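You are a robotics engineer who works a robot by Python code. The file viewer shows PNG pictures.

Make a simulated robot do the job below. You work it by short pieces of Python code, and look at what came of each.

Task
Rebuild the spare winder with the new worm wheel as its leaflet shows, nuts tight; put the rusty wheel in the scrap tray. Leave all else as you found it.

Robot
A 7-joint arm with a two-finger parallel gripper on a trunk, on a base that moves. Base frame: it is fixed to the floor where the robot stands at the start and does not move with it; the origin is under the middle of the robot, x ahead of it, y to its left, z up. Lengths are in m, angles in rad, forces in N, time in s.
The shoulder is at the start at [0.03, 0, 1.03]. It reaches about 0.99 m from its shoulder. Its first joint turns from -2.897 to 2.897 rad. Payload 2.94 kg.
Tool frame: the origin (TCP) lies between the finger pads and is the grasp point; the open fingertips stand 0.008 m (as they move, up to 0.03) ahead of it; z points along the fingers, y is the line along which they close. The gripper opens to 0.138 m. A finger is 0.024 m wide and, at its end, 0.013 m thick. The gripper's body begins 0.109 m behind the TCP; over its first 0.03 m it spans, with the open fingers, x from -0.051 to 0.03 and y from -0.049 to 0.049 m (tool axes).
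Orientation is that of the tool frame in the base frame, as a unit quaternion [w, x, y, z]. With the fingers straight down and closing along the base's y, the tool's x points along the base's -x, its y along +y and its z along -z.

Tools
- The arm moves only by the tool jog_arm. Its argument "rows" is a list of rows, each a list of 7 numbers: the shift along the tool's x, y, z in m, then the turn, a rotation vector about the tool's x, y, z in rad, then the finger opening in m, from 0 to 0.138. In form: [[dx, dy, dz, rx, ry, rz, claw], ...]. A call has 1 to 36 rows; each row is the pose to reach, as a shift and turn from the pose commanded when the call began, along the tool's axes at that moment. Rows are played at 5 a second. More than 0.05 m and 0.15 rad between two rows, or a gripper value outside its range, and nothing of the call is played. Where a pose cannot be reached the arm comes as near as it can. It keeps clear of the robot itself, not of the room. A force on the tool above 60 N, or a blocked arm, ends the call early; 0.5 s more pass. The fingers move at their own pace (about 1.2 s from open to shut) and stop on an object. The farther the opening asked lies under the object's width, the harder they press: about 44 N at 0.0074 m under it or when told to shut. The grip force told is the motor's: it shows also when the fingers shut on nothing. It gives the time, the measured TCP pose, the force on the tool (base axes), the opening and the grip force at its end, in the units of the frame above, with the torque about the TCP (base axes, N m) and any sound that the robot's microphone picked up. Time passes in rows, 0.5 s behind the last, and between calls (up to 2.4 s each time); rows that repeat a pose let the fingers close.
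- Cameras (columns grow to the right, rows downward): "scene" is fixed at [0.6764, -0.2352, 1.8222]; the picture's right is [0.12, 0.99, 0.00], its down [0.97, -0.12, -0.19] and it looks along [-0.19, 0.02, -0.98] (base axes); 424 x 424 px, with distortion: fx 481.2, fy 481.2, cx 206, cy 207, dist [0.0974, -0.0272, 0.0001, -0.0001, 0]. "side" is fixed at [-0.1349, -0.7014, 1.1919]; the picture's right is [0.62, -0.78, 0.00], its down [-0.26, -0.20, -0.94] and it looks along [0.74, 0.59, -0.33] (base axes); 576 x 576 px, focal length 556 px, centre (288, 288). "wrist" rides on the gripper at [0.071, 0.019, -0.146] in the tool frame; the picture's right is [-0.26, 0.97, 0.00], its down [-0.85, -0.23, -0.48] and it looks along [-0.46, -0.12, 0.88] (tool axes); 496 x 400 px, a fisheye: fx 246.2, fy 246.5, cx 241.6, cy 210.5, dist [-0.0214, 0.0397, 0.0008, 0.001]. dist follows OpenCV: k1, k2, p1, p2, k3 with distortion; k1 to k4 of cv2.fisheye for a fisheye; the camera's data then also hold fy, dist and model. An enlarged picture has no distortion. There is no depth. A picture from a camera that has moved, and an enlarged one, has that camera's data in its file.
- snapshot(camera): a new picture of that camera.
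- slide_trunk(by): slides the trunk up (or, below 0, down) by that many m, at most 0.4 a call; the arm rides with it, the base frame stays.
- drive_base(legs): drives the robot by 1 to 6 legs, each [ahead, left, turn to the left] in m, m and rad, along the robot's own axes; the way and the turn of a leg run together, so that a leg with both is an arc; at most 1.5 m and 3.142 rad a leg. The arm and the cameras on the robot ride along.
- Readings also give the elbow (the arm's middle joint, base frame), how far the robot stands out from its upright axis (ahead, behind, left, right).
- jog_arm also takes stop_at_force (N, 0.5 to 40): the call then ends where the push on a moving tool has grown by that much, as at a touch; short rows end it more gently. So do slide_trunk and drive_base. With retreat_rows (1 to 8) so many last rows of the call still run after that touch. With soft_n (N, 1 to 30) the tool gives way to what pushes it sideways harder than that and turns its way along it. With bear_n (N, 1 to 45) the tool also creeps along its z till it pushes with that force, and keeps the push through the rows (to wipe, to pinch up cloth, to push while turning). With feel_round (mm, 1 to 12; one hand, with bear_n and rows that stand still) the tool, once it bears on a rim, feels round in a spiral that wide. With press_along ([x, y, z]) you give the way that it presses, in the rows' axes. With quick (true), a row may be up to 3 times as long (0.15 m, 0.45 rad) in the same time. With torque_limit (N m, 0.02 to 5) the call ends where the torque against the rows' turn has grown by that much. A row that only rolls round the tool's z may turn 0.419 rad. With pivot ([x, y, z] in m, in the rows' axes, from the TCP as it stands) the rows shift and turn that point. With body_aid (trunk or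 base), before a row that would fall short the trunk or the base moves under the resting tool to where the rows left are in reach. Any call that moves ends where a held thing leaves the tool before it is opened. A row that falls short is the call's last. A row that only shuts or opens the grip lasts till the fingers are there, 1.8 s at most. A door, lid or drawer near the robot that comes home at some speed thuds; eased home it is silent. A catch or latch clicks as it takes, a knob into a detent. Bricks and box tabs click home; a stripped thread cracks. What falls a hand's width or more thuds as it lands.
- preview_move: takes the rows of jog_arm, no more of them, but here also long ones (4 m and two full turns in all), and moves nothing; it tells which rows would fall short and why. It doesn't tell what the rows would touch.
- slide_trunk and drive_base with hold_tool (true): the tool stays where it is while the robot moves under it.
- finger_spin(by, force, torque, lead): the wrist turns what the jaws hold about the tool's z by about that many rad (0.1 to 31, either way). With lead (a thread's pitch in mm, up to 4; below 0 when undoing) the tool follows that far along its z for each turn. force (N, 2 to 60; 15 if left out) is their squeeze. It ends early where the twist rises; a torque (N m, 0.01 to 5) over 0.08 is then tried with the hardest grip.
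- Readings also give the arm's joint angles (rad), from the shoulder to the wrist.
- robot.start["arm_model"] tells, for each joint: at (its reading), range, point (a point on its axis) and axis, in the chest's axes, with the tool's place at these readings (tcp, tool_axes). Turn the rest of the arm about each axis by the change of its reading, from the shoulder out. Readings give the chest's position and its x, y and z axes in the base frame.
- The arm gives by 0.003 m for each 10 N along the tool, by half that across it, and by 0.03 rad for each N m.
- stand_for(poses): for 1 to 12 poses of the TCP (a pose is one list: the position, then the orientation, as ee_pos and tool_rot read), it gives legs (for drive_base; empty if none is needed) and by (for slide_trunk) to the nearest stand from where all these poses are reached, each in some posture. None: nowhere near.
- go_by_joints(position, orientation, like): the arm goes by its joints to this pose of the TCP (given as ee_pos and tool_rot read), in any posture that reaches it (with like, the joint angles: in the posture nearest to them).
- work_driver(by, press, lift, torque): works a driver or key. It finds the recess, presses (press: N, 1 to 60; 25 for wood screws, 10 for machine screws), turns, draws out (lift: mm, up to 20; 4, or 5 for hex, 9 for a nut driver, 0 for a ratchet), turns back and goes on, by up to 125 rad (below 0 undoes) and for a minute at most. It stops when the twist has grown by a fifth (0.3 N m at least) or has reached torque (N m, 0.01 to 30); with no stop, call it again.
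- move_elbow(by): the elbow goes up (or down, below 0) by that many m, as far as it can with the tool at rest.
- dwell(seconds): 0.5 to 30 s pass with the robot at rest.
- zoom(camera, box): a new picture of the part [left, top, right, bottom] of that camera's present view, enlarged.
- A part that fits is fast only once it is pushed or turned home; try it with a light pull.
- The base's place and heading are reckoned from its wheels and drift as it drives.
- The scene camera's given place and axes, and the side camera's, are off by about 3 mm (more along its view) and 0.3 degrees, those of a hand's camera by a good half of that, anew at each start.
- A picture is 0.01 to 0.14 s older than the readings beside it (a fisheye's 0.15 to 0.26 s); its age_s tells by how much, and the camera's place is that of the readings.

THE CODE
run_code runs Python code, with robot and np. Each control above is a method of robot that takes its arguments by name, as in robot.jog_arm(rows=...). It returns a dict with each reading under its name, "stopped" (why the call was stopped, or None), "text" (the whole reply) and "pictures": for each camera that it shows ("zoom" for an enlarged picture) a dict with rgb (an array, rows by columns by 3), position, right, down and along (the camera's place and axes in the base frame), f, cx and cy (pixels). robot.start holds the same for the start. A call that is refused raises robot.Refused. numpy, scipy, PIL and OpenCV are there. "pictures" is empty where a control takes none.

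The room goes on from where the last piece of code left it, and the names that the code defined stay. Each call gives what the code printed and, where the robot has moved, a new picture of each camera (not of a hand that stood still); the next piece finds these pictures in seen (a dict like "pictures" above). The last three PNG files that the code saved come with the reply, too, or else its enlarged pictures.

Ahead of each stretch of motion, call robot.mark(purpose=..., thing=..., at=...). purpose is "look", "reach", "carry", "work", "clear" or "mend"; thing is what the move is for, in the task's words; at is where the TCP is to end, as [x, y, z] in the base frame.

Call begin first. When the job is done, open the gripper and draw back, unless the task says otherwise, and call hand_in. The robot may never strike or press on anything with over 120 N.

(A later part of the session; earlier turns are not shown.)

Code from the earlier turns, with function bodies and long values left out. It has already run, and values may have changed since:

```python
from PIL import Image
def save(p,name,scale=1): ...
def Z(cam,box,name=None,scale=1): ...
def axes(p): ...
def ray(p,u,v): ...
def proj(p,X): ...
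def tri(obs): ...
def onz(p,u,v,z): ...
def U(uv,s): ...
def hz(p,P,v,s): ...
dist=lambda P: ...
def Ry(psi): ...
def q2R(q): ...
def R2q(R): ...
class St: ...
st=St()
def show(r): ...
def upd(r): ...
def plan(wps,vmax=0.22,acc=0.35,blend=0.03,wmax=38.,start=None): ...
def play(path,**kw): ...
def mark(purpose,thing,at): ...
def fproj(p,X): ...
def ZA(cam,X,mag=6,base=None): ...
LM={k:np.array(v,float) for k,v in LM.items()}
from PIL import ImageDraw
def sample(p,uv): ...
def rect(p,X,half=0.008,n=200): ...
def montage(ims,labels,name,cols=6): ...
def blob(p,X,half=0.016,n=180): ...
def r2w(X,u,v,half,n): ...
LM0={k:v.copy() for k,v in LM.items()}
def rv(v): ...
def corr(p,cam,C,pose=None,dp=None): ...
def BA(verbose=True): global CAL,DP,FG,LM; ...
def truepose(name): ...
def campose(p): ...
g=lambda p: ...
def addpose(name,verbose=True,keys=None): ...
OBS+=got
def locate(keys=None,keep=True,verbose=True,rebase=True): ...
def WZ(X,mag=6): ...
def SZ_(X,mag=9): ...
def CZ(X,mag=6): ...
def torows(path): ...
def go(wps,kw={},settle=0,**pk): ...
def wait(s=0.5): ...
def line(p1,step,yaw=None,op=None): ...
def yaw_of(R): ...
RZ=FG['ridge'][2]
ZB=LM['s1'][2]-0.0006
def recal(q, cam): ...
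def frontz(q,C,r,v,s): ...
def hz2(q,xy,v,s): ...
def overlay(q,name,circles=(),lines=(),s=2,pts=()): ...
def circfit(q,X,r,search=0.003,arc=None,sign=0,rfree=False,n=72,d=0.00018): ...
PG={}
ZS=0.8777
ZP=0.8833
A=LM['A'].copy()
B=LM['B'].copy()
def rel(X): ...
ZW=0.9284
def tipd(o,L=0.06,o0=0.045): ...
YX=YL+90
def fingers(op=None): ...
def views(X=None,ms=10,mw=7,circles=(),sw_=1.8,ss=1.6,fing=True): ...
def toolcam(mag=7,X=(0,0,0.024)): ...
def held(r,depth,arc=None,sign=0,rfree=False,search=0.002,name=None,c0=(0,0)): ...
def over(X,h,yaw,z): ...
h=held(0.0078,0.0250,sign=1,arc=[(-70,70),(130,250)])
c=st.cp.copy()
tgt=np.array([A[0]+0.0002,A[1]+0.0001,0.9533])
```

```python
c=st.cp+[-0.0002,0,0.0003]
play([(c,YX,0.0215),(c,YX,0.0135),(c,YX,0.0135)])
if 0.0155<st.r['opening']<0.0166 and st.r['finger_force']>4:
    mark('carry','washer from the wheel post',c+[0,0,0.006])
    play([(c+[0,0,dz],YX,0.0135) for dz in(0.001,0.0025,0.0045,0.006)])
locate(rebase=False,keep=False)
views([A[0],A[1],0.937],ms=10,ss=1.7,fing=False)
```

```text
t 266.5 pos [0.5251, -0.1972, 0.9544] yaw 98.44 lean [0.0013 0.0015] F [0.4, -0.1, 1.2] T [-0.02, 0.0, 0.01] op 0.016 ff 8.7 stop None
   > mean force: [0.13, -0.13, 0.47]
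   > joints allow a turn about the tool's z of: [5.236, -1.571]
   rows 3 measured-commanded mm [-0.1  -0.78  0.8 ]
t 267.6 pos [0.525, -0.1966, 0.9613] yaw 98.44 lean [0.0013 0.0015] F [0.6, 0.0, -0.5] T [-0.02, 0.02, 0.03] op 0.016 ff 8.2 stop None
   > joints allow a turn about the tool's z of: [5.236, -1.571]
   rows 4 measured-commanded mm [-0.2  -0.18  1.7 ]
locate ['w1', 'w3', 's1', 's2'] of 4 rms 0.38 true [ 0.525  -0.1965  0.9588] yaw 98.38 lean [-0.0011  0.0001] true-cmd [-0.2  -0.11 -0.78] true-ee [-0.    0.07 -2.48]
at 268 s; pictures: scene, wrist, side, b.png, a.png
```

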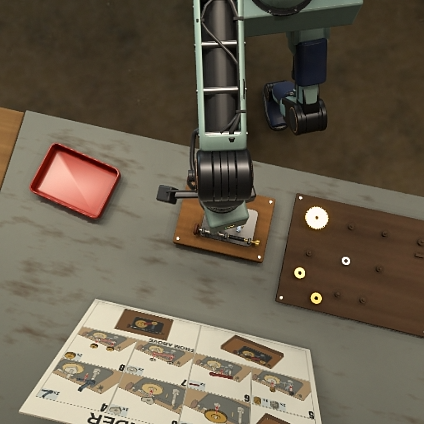

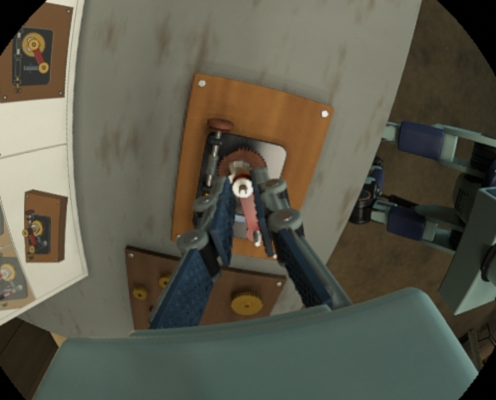

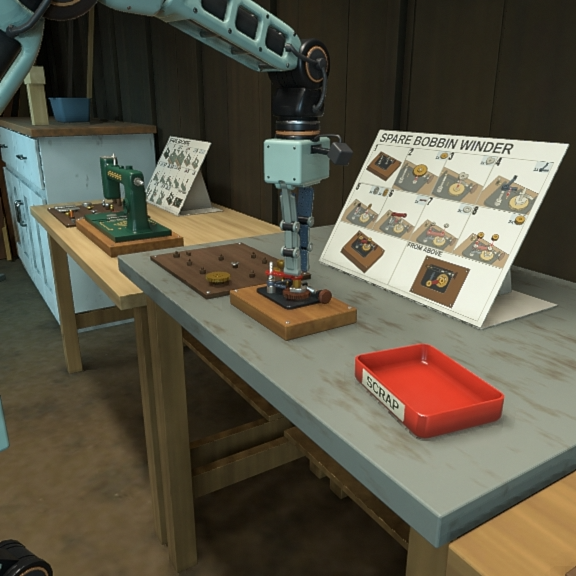

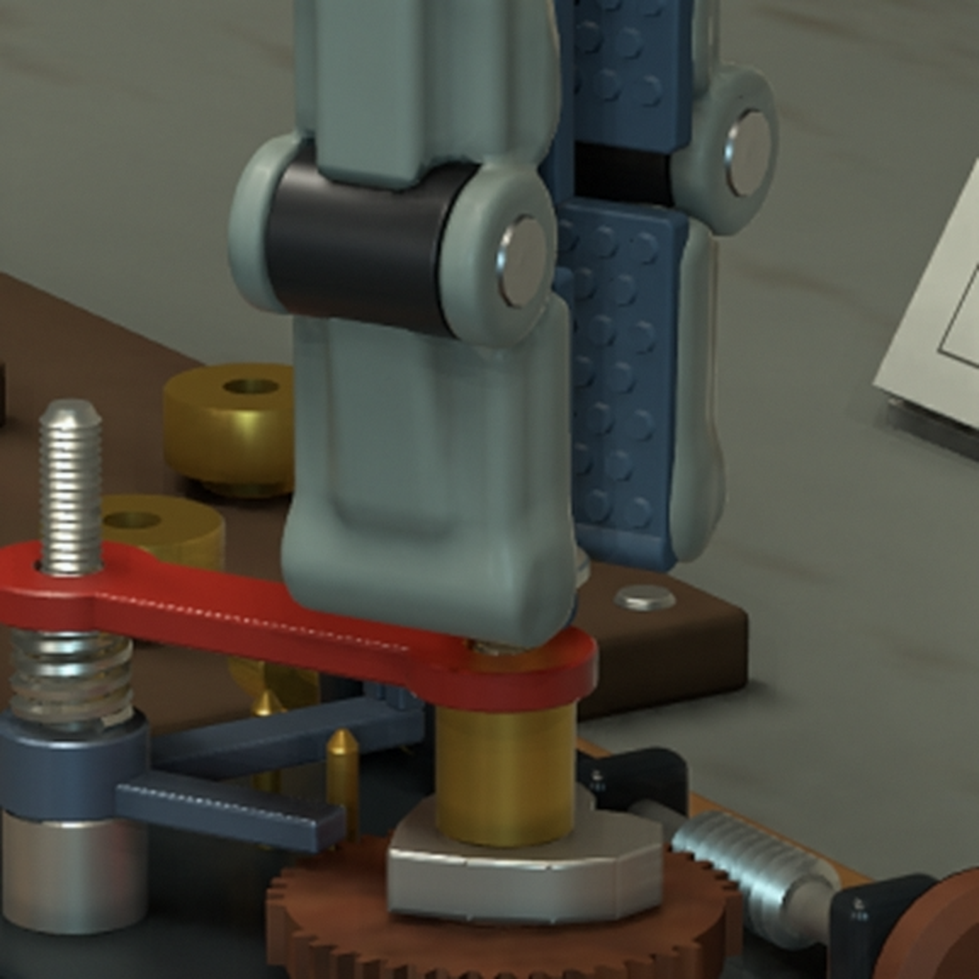

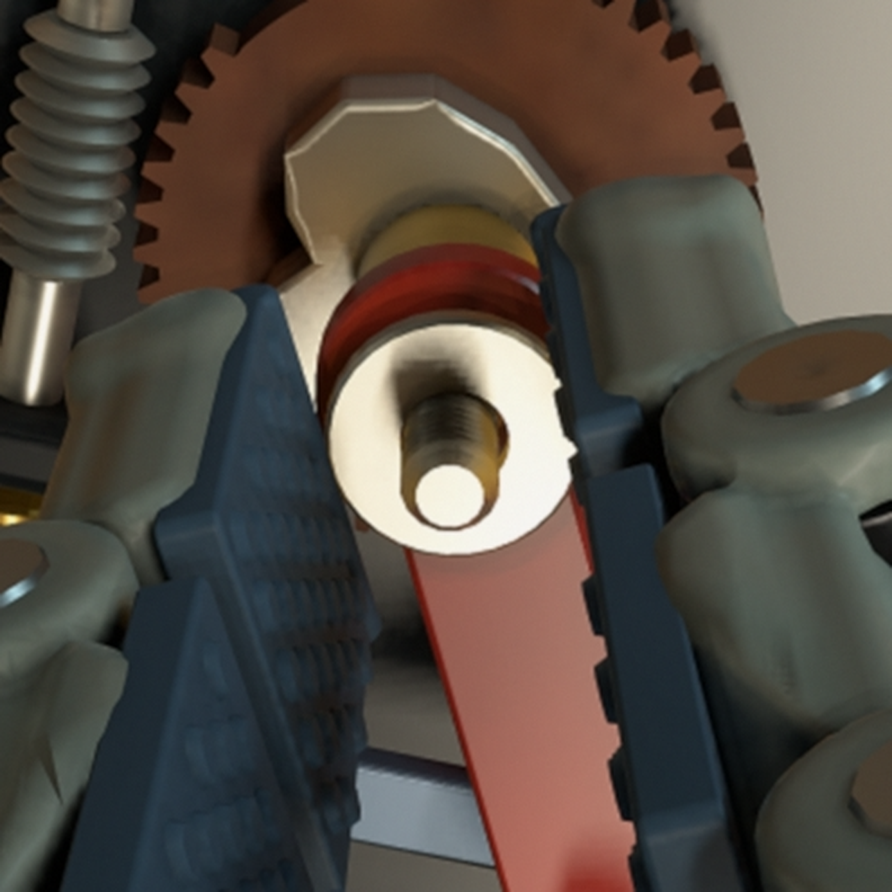

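```python
h=held(0.0077,0.0250,sign=1,arc=[(-70,70),(130,250)])
tgt=over(PG['q3'],h,YX,ZP+0.0016+0.025+0.003)
mark('carry','washer from the wheel post',tgt)
c=st.cp.copy()
go([([c[0],c[1],0.997],YX,0.0135,0.05),([0.56,-0.10,0.992],YX,0.0135),([tgt[0],tgt[1],0.955],YX,0.0135),(tgt+[0,0,0.005],YX,0.0135,0.08),(tgt,YX,0.0135,0.015)],blend=[0.02,0.04,0.025,0.002],settle=3)
locate()
h=held(0.0077,0.0250,sign=1,arc=[(-70,70),(130,250)])
print('peg - washer',np.round((PG['q3']-st.P-st.RT@h)*1000,2))
views(PG['q3']+[0,0,0.004],circles=[(PG['q3'],0.0016),([*PG['q3'][:2],ZB],0.005),(st.P+st.RT@h,0.0078,(255,0,0))])
```

```text
held centre in the tool, mm [-0.6  -0.17 25.  ] r 7.7
t 271.3 pos [0.6519, 0.0983, 0.9157] yaw 98.44 lean [0.0013 0.0015] F [0.4, 0.5, 0.2] T [-0.01, 0.01, 0.02] op 0.016 ff 8.5 stop None
   > mean force: [0.18, -0.21, -0.13]
   > joints allow a turn about the tool's z of: [4.712, -1.92]
   rows 18 measured-commanded mm [-1.6  -0.97  2.8 ]
locate ['s1', 's3'] of 2 rms 0.05 true [0.6532 0.0986 0.9141] yaw 98.41 lean [-0.0035  0.0005] true-cmd [-0.33 -0.66  1.2 ] true-ee [ 1.27  0.32 -1.6 ]
held centre in the tool, mm [-0.63 -0.2  25.  ] r 7.7
peg - washer [ 0.4   0.61 -5.8 ]
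at 271 s; pictures: scene, wrist, side, b.png, a.png
```

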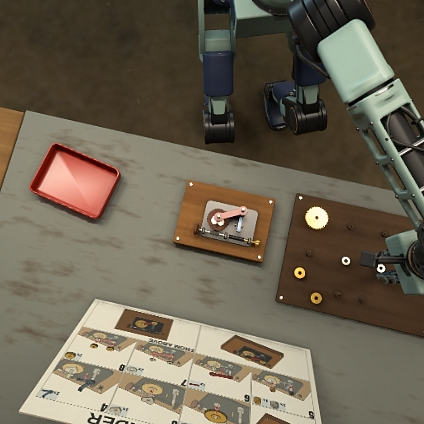

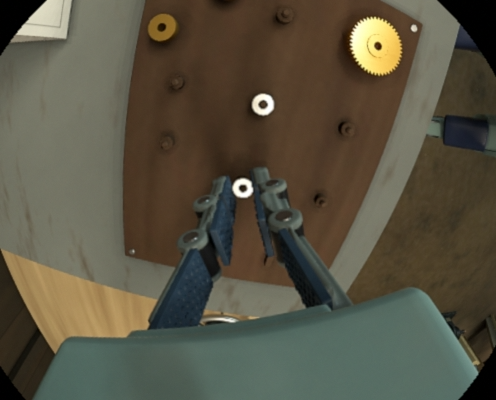

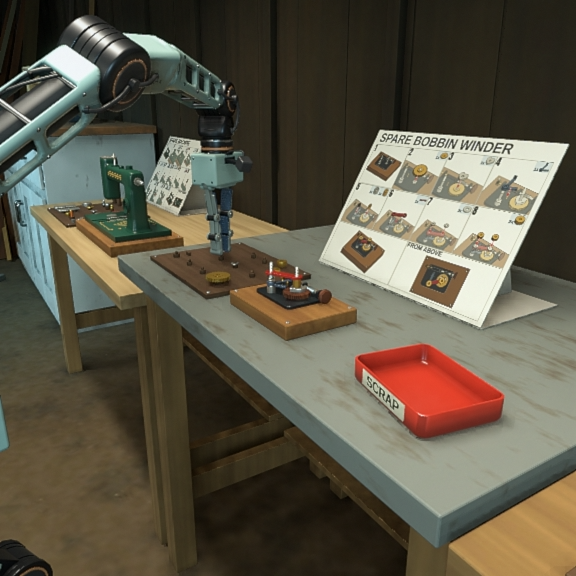

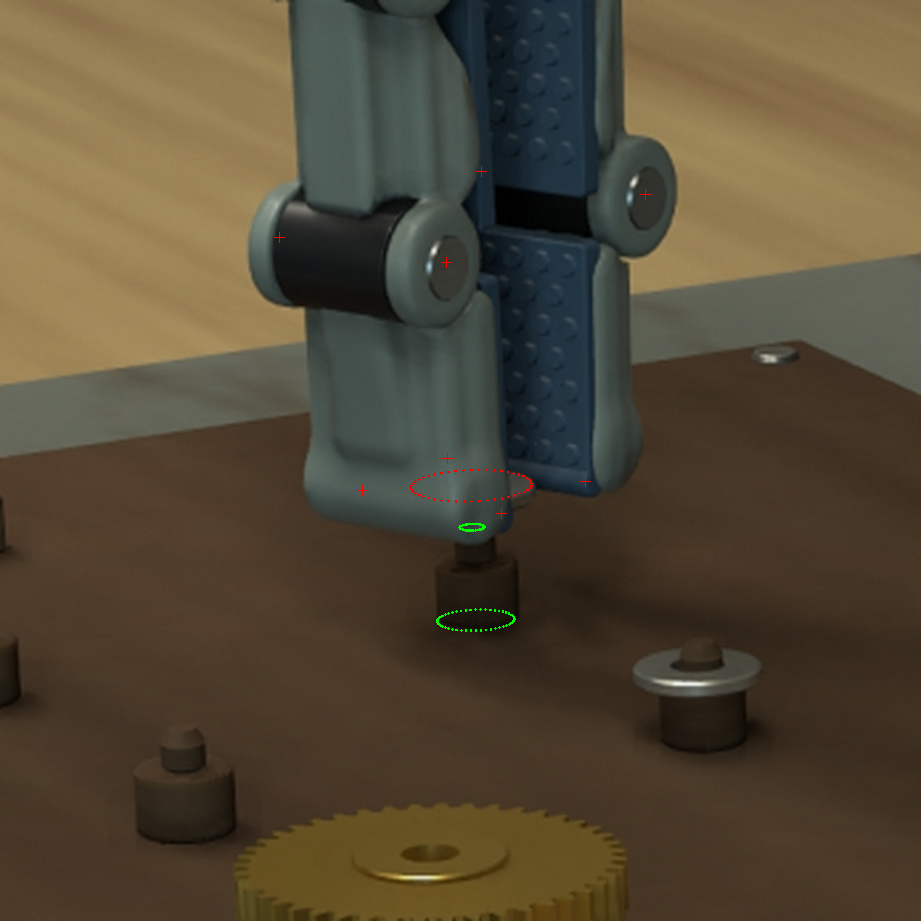

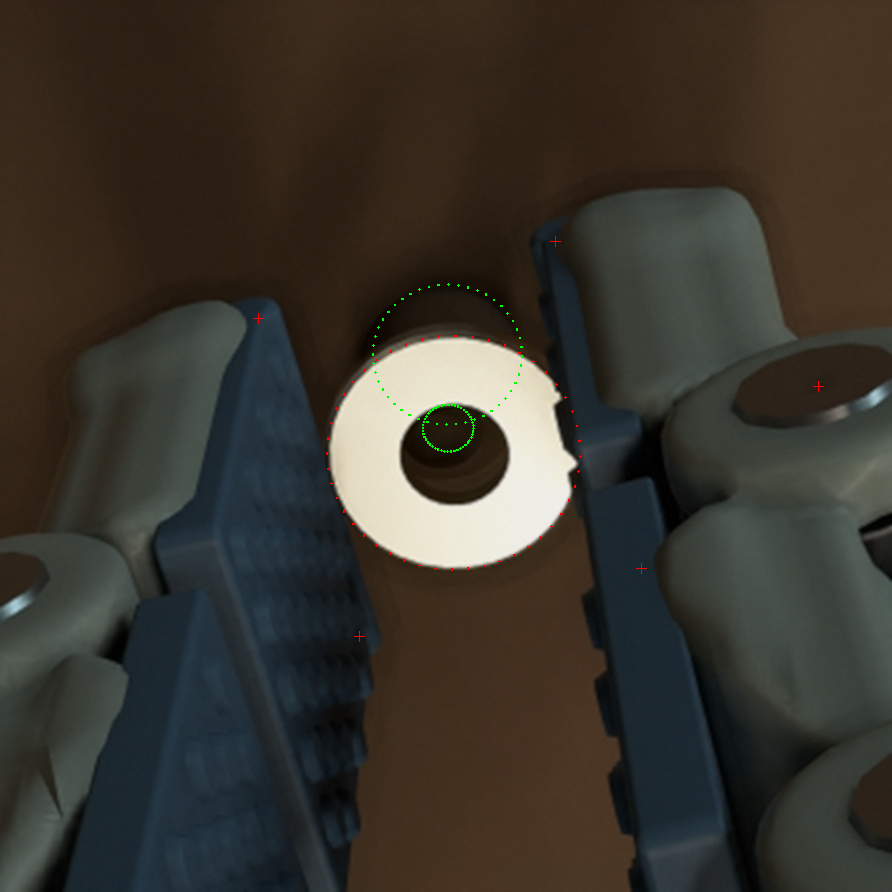

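```python
PG['q3'][0]+=0.0003
tgt=over(PG['q3'],h,YX,ZS+0.0016+0.025+0.0008)
mark('carry','washer from the wheel post',tgt)
go([(tgt+[0,0,0.007],YX,0.0135),(tgt,YX,0.0135)],vmax=0.02,blend=0.001)
assert st.r['finger_force']>5 and st.r['force'][2]<4
mark('clear','washer from the wheel post',st.cp+[0,0,0.03])
play([(st.cp,YX,0.022)])
def rz(op): return RZ+tipd(op)-tipd(0.0265)
M=(A+B)/2;tgt=np.array([M[0],M[1],0.9215+rz(0.012)+0.001])
mark('reach','link',tgt)
c=st.cp.copy()
go([([c[0],c[1],0.960],YX,0.022,0.12),([0.56,-0.08,0.992],YX,0.022),([M[0],M[1],0.992],YX,0.022),(tgt+[0,0,0.006],YX,0.022,0.07),(tgt,YX,0.022,0.02)],blend=[0.03,0.04,0.014,0.002],settle=3)
locate()
print(rel([M[0],M[1],0.9268]))
views([M[0],M[1],0.93],ms=9,mw=5,ss=1.7)
save(CZ(PG['q3']),'c.png',1.5)
```

```text
t 272.5 pos [0.6523, 0.0995, 0.9054] yaw 98.44 lean [0.0069 0.0019] F [-0.1, -0.5, 2.6] T [0.06, 0.01, 0.0] op 0.016 ff 8.6 stop None
   > joints allow a turn about the tool's z of: [4.712, -1.92]
   rows 3 measured-commanded mm [-1.48  0.26  0.3 ]
t 273.1 pos [0.6523, 0.0995, 0.9052] yaw 98.44 lean [0.0056 0.0004] F [-0.7, 0.0, 0.2] T [0.01, 0.0, -0.01] op 0.0216 ff 0.1 stop None
   > mean force: [-0.1, -0.42, 0.81]
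   > joints allow a turn about the tool's z of: [4.712, -1.92]
   rows 1 measured-commanded mm [-1.48  0.26  0.1 ]
t 276.6 pos [0.5208, -0.1713, 0.9481] yaw 98.44 lean [0.0056 0.0004] F [-0.3, 0.4, 0.9] T [0.01, -0.01, -0.02] op 0.0216 ff 0.0 stop None
   > mean force: [-0.24, -0.28, 0.02]
   > joints allow a turn about the tool's z of: [5.236, -1.745]
   rows 17 measured-commanded mm [-0.99  1.83  1.26]
locate ['w1', 'w3', 'w4', 's1', 's2'] of 5 rms 0.39 true [ 0.5207 -0.1721  0.9462] yaw 98.38 lean [ 0.0062 -0.0001] true-cmd [-1.07  0.98 -0.61] true-ee [-0.07 -0.84 -1.87]
[ 0.91 -0.98  6.5 ]
at 277 s; pictures: scene, wrist, side, b.png, a.png, c.png
```

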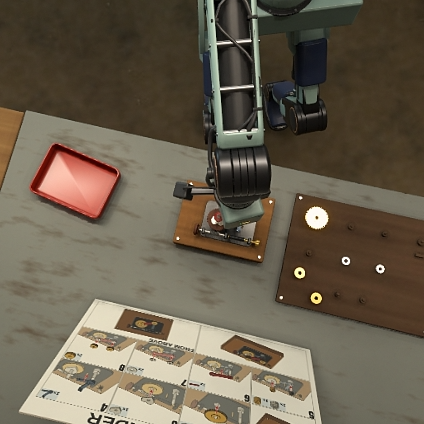

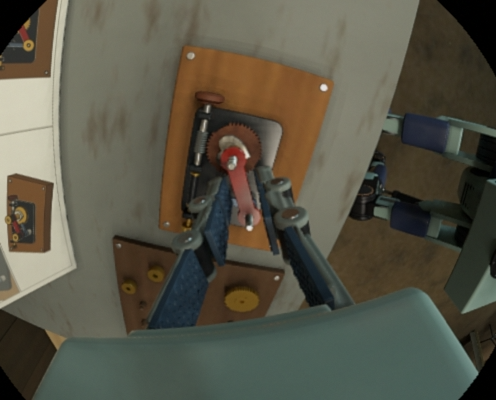

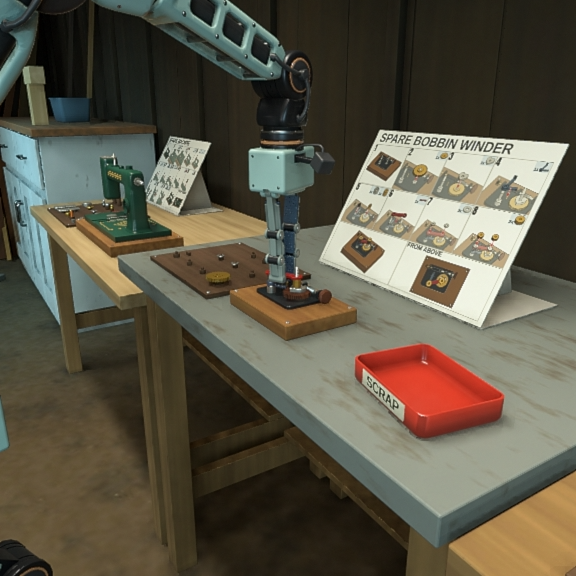

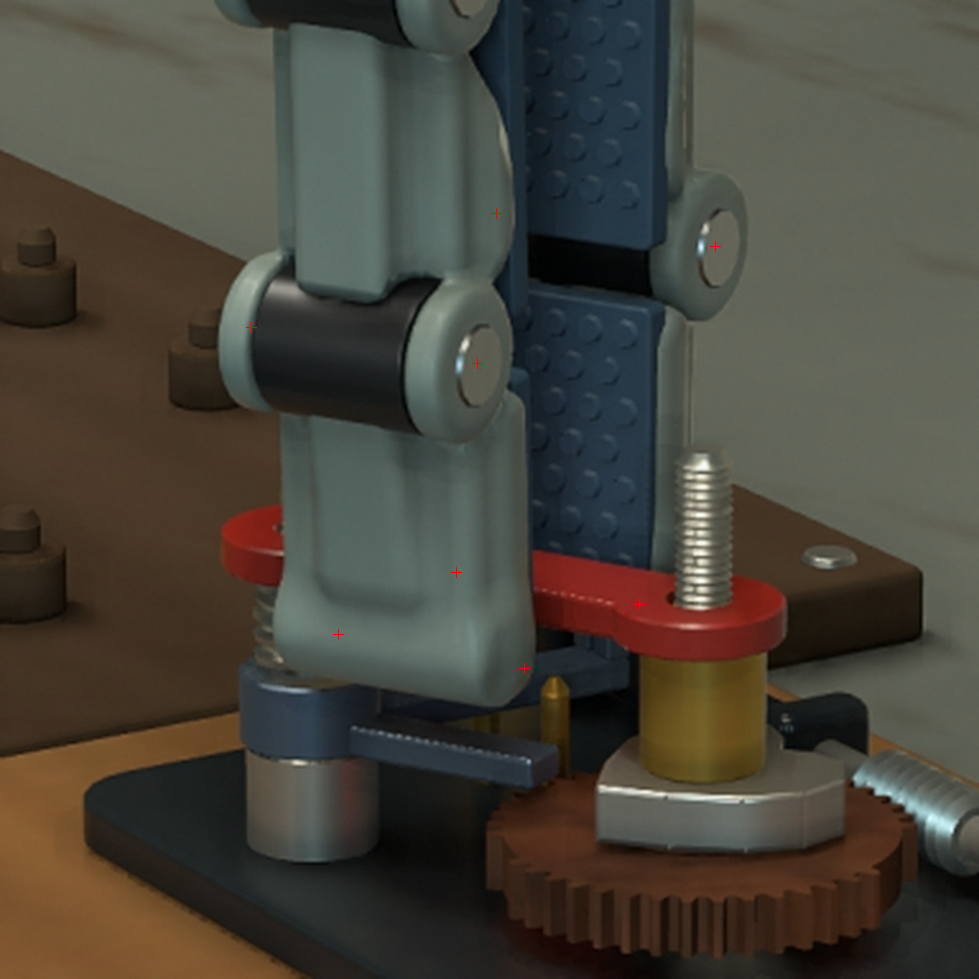

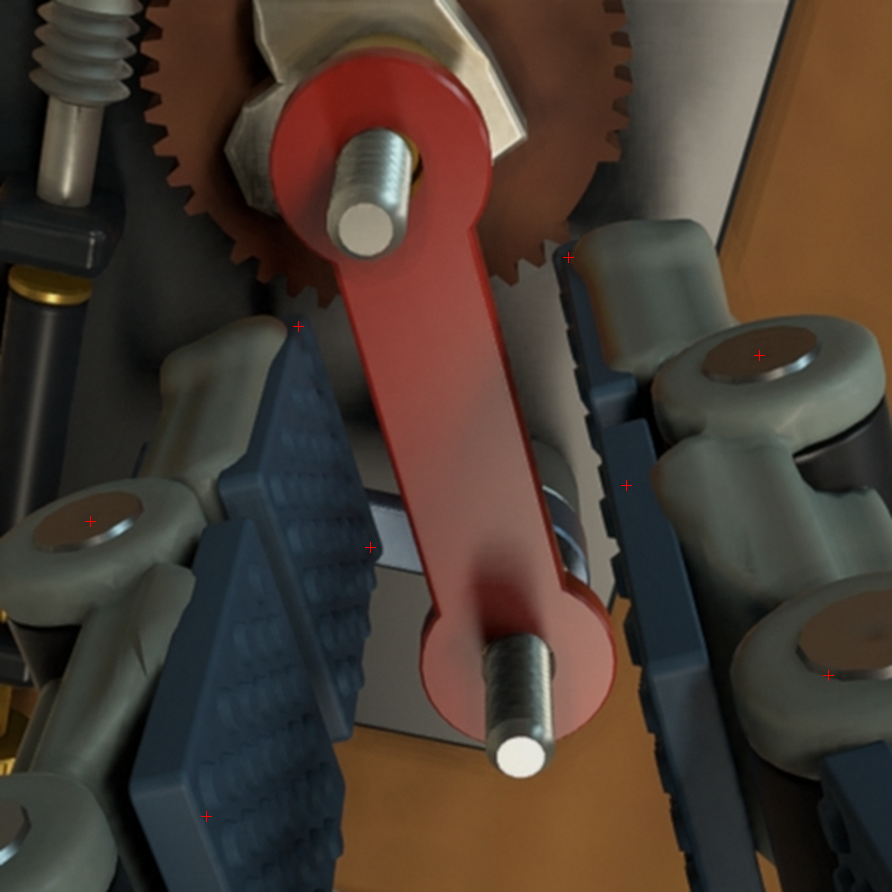

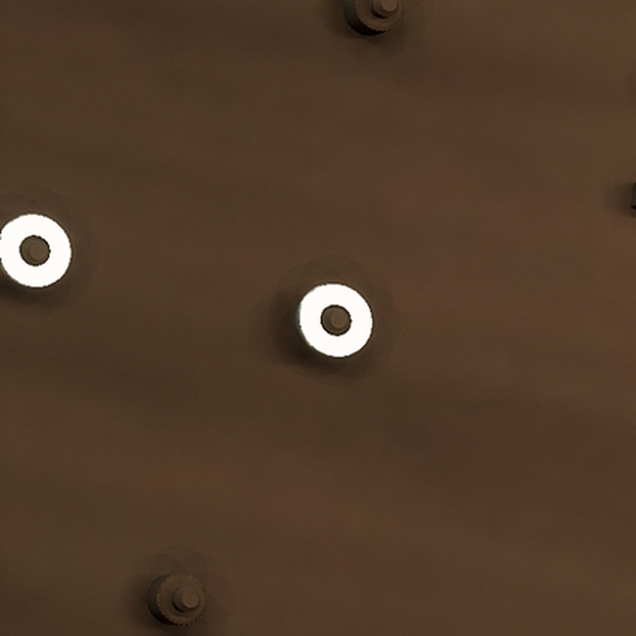

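```python
ZT=0.9430
def posts():
    out=[]
    for nm,C in(('A',A),('B',B)):
        q=WZ([C[0],C[1],ZT]);c,r_,s_=circfit(q,[C[0],C[1],ZT],0.0018,0.0012,rfree=False);out.append(c)
        print(nm,'top off by mm',np.round((c-[C[0],C[1],ZT])[:2]*1000,2),round(s_,1))
        if s_>4.5: OBS.append((st.name,ZRAW[0],nm+'t',proj(q,c)))
    return out
ZRAW=[None]
def WZ(X,mag=6):
    ZRAW[0]=ZA('wrist',X,mag);return corr(ZRAW[0],'w',CAL,st.pose,st.dp)
LM0['At']=np.r_[A[:2],ZT];LM0['Bt']=np.r_[B[:2],ZT];LM['At']=LM0['At'].copy();LM['Bt']=LM0['Bt'].copy()
posts()
tgt=np.array([M[0]-0.0001,M[1],0.9215+rz(0.012)])
mark('reach','link',tgt)
play([(tgt,YX,0.018),(tgt,YX,0.0055),(tgt,YX,0.0055)])
locate(rebase=False,keep=False)
views([M[0],M[1],0.93],ms=9,mw=5,ss=1.7)
```

```text
A top off by mm [0.18 0.1 ] 7.5
B top off by mm [0.4  0.24] 11.4
t 277.8 pos [0.5221, -0.1727, 0.947] yaw 98.03 lean [ 0. -0.] F [0.7, -0.2, 2.3] T [-0.05, -0.06, -0.01] op 0.0121 ff 26.1 stop None
   > joints allow a turn about the tool's z of: [5.236, -1.745]
   rows 3 measured-commanded mm [0.41 0.43 1.16]
locate ['w1', 'w3', 'w4', 's1', 's2'] of 5 rms 0.28 true [ 0.5221 -0.1732  0.9458] yaw 98.02 lean [-0.0054  0.0006] true-cmd [ 0.39 -0.06  0.01] true-ee [-0.02 -0.49 -1.15]
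at 278 s; pictures: scene, wrist, side, b.png, a.png
```

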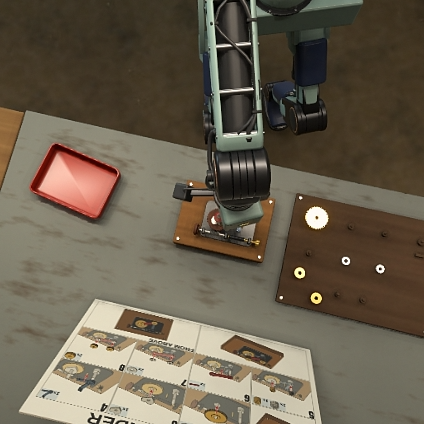

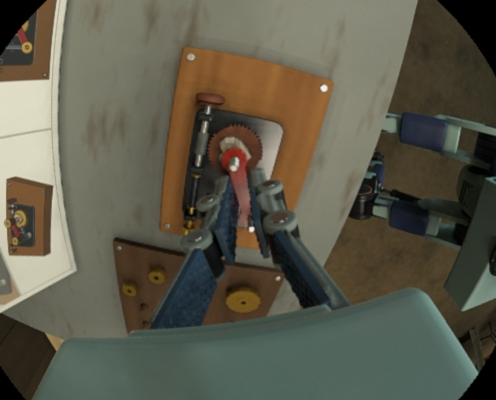

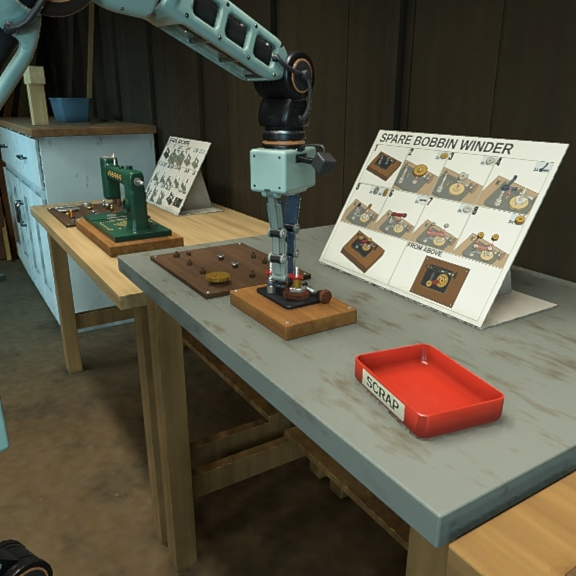

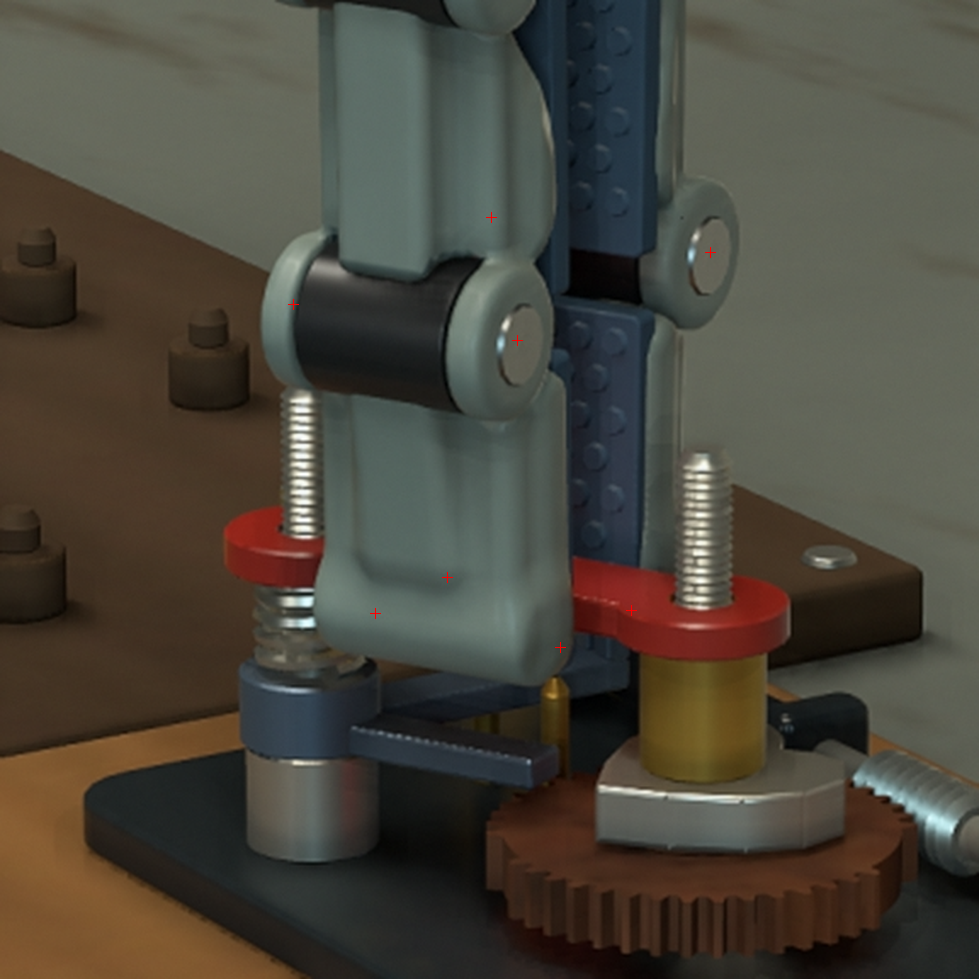

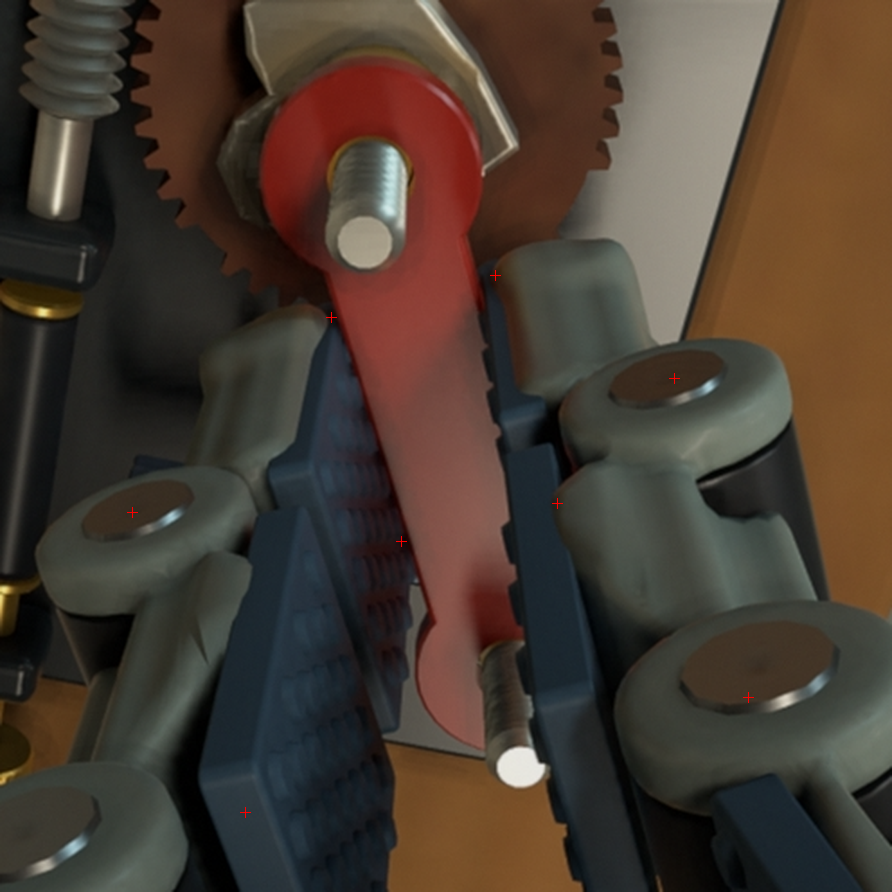

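```python
for k in('r1','r2'): PG[k][:2]+=[0.0002,0.0001]
d=PG['r2']-PG['r1'];YR=90+np.degrees(np.arctan2(-d[0],d[1]));MR=(PG['r1']+PG['r2'])/2
LINKB=0.0228
tgt=np.array([MR[0],MR[1],ZP+0.003+LINKB])
mark('carry','link',tgt)
c=st.cp.copy()
go([(c+[0,0,0.022],YX,0.0055,0.025),(c+[0,0,0.05],YX,0.0055,0.08),([tgt[0],tgt[1],0.955],YR,0.0055),(tgt+[0,0,0.005],YR,0.0055,0.08),(tgt,YR,0.0055,0.015)],blend=[0.002,0.02,0.025,0.002],settle=3)
locate()
hA=held(0.00335,0.019,search=0.0015,c0=(-0.0237,0),name='c.png');hB=held(0.00335,0.019,search=0.0015,c0=(0.0237,0),arc=[(100,330)])
print('r1 - hole',np.round((PG['r1']-st.P-st.RT@hA)*1000,2),'r2 - hole',np.round((PG['r2']-st.P-st.RT@hB)*1000,2))
views(MR+[0,0,0.004],ms=9,mw=5,circles=[(PG['r1'],0.0016),(PG['r2'],0.0016),([*PG['r1'][:2],ZB],0.005),([*PG['r2'][:2],ZB],0.005),(st.P+st.RT@hA,0.00335,(0,255,255)),(st.P+st.RT@hB,0.00335,(0,255,255))])
```

```text
t 281.9 pos [0.7011, 0.0346, 0.9101] yaw 70.21 lean [-0.0028  0.0005] F [0.7, 0.5, 0.2] T [-0.01, 0.0, -0.03] op 0.0121 ff 26.4 stop None
   > mean force: [0.3, 0.3, -0.3]
   > joints allow a turn about the tool's z of: [4.189, -2.094]
   rows 20 measured-commanded mm [ 1.13 -1.08  1.  ]
locate ['s2', 's3', 's4'] of 3 rms 0.26 true [0.7014 0.0345 0.9088] yaw 70.14 lean [-0.0027  0.0026] true-cmd [ 1.44 -1.22 -0.33] true-ee [ 0.3  -0.14 -1.33]
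held centre in the tool, mm [23.58  0.05 19.  ] r 3.35
held centre in the tool, mm [-23.95  -0.3   19.  ] r 3.35
r1 - hole [-1.28  0.94 -6.43] r2 - hole [-1.85  1.14 -6.5 ]
at 282 s; pictures: scene, wrist, side, c.png, b.png, a.png
```

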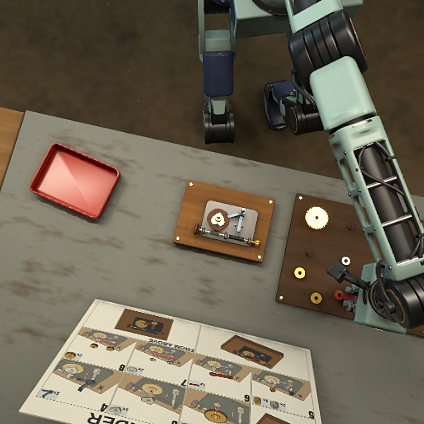

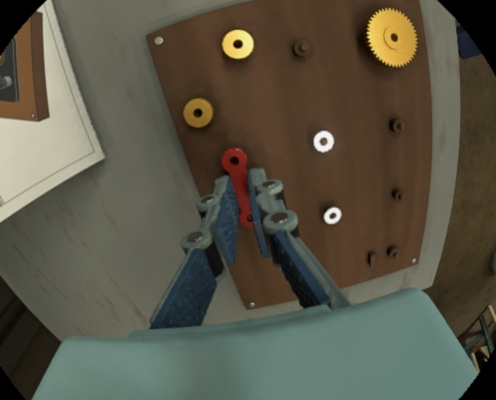

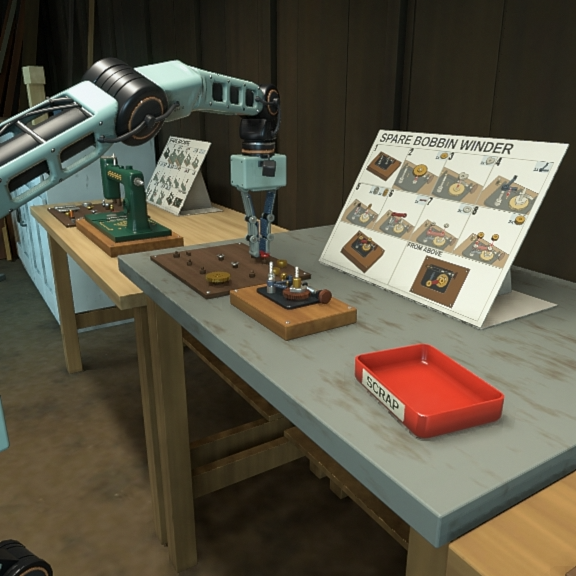

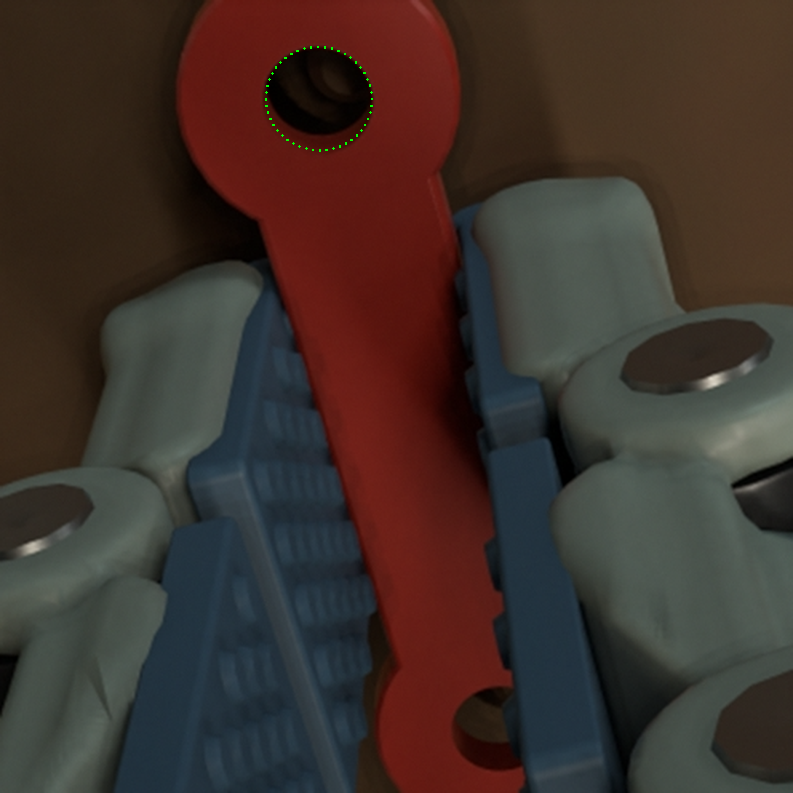

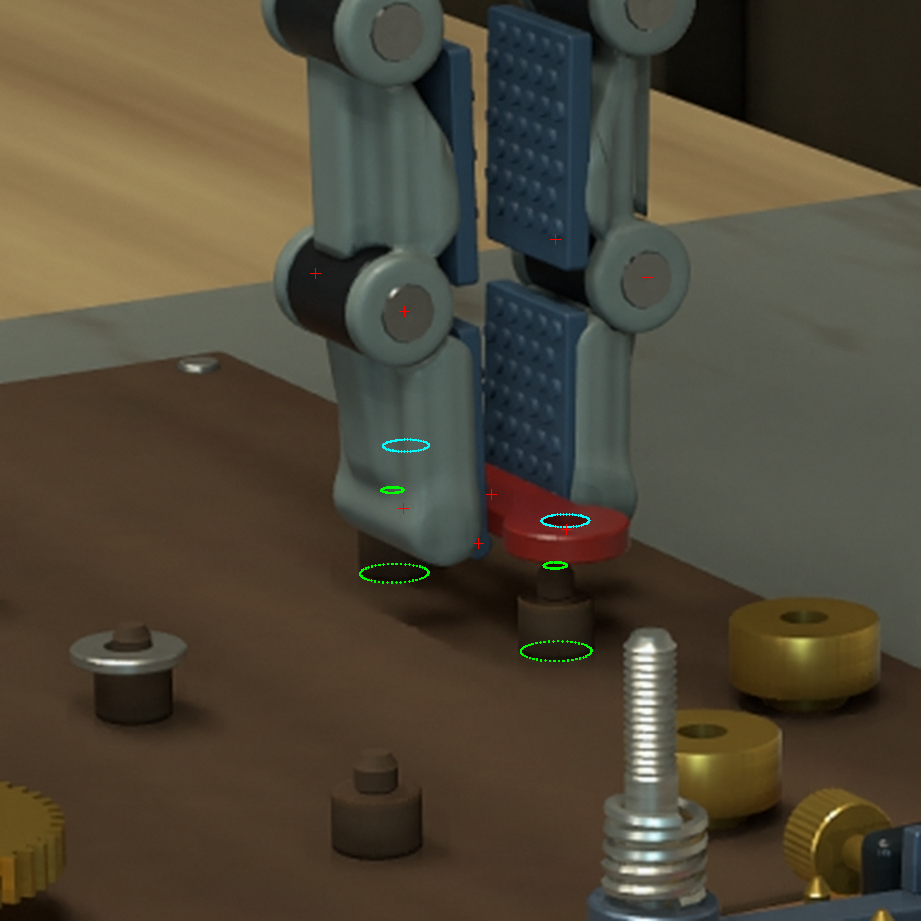

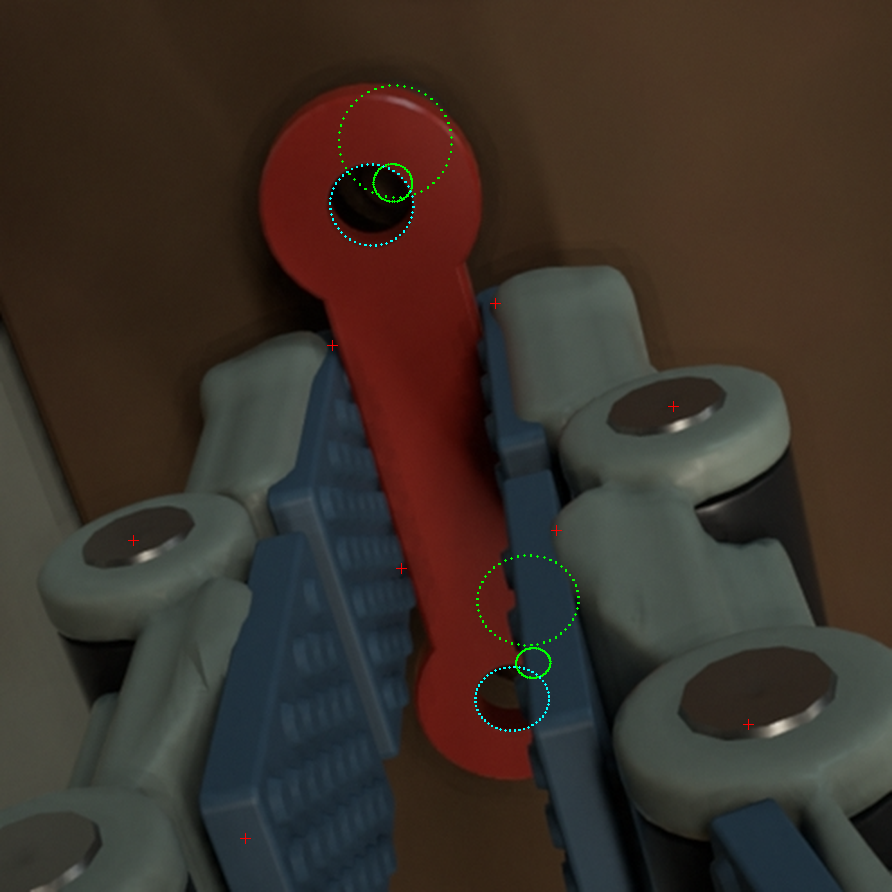

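```python
YR2=YR+0.3
hm=(hA+hB)/2
tgt=over(MR,hm,YR2,ZS+LINKB)
mark('carry','link',tgt)
path=[(np.r_[tgt[:2],z],YR2,0.0055) for z in(0.9085,0.9075,0.906,0.9045,0.903,0.9018,0.9008,0.9003)]
play(path,stop_at_force=8)
locate(rebase=False,keep=False)
views(MR,ms=9,mw=5,circles=[(PG['r1'],0.0016),(PG['r2'],0.0016)])
```

```text
t 283.7 pos [0.6992, 0.036, 0.9029] yaw 70.62 lean [-0.0039  0.0021] F [0.3, 0.3, 2.0] T [-0.01, 0.01, -0.03] op 0.0121 ff 26.3 stop None
   > joints allow a turn about the tool's z of: [4.189, -2.094]
   rows 8 measured-commanded mm [-0.59  0.46  2.6 ]
locate ['s2', 's3', 's4'] of 3 rms 0.18 true [0.6994 0.0356 0.902 ] yaw 70.68 lean [-0.0022  0.0038] true-cmd [-0.36  0.08  1.69] true-ee [ 0.23 -0.38 -0.91]
at 284 s; pictures: scene, wrist, side, b.png, a.png
```

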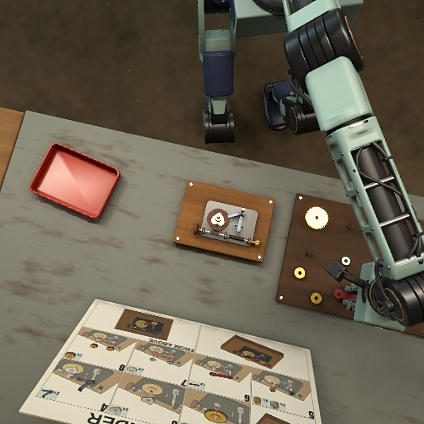

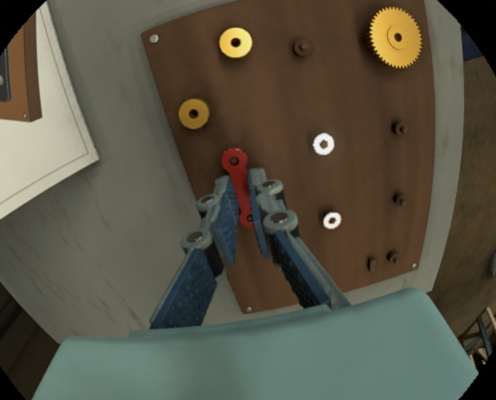

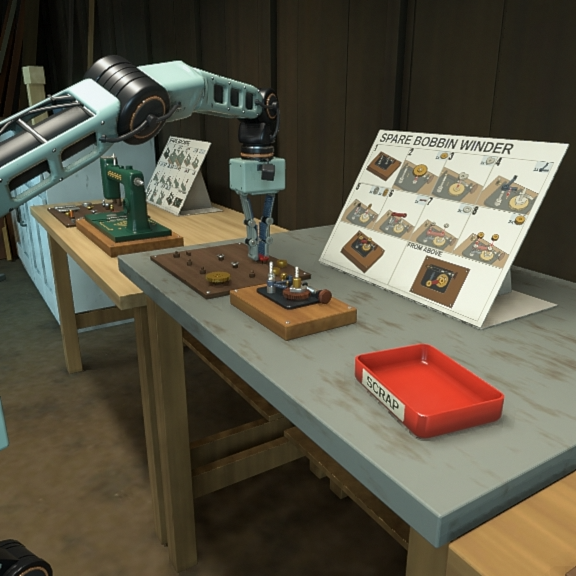

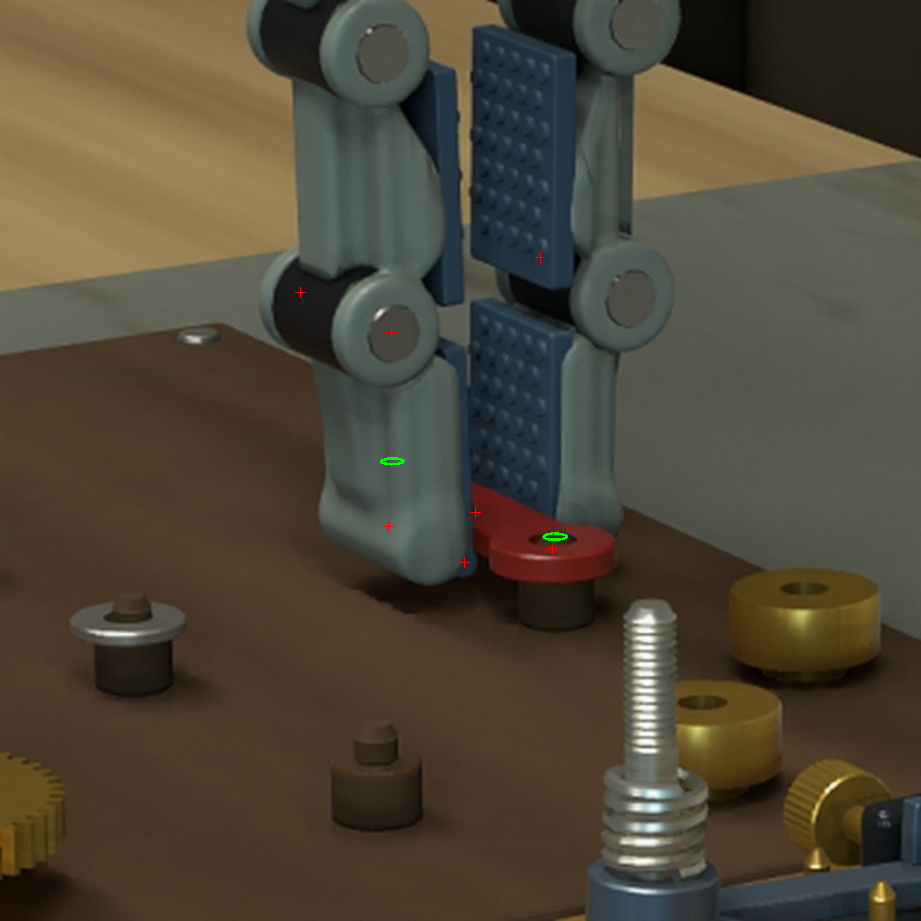

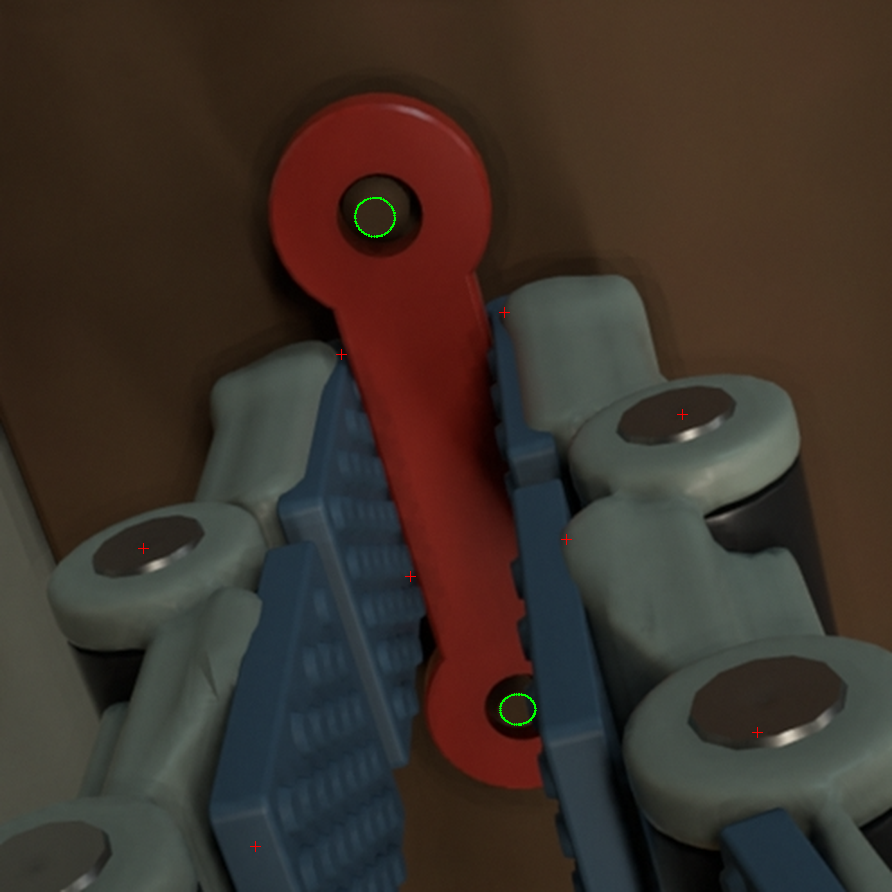

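```python
Z_LINK_BOARD=0.9010
ca=CZ([0.530,-0.172,0.905]);sa=SZ_([0.525,-0.175,0.915],9)
def gridview(q,X,half,name,n=1000,gain=1.0,step=0.01,extra=None):
    im,_=rect(q,X,half,n);im=Image.fromarray(np.clip(im*gain,0,255).astype(np.uint8));d=ImageDraw.Draw(im)
    f=lambda x,y:((X[1]+half-y)/(2*half)*(n-1),(X[0]+half-x)/(2*half)*(n-1))
    for x in np.arange(np.ceil((X[0]-half)/step)*step,X[0]+half,step):
        d.text((2,f(x,0)[1]-5),'%.3f'%x,fill=(0,255,0))
        for y in np.arange(np.ceil((X[1]-half)/step)*step,X[1]+half,step):
            u,v=f(x,y);d.line([u-3,v,u+3,v],fill=(0,255,0));d.line([u,v-3,u,v+3],fill=(0,255,0))
    for y in np.arange(np.ceil((X[1]-half)/step)*step,X[1]+half,step): d.text((f(0,y)[0]-15,2),'%.3f'%y,fill=(0,255,0))
    for poly in extra or []: d.line([f(p[0],p[1]) for p in poly],fill=(255,0,255),width=1)
    im.save(name)
gridview(ca,[0.530,-0.178,0.908],0.06,'a.png',n=1201)
overlay(sa,'b.png',[([*A[:2],0.9230],0.0065),([*A[:2],0.9093],0.0065),([*B[:2],0.9230],0.0058),([*B[:2],0.9117],0.0073),([*B[:2],0.9036],0.0073),([*A[:2],0.9021],0.023),([*A[:2],0.896],0.023)],s=2)
```

```text
at 284 s; pictures: a.png, b.png
```

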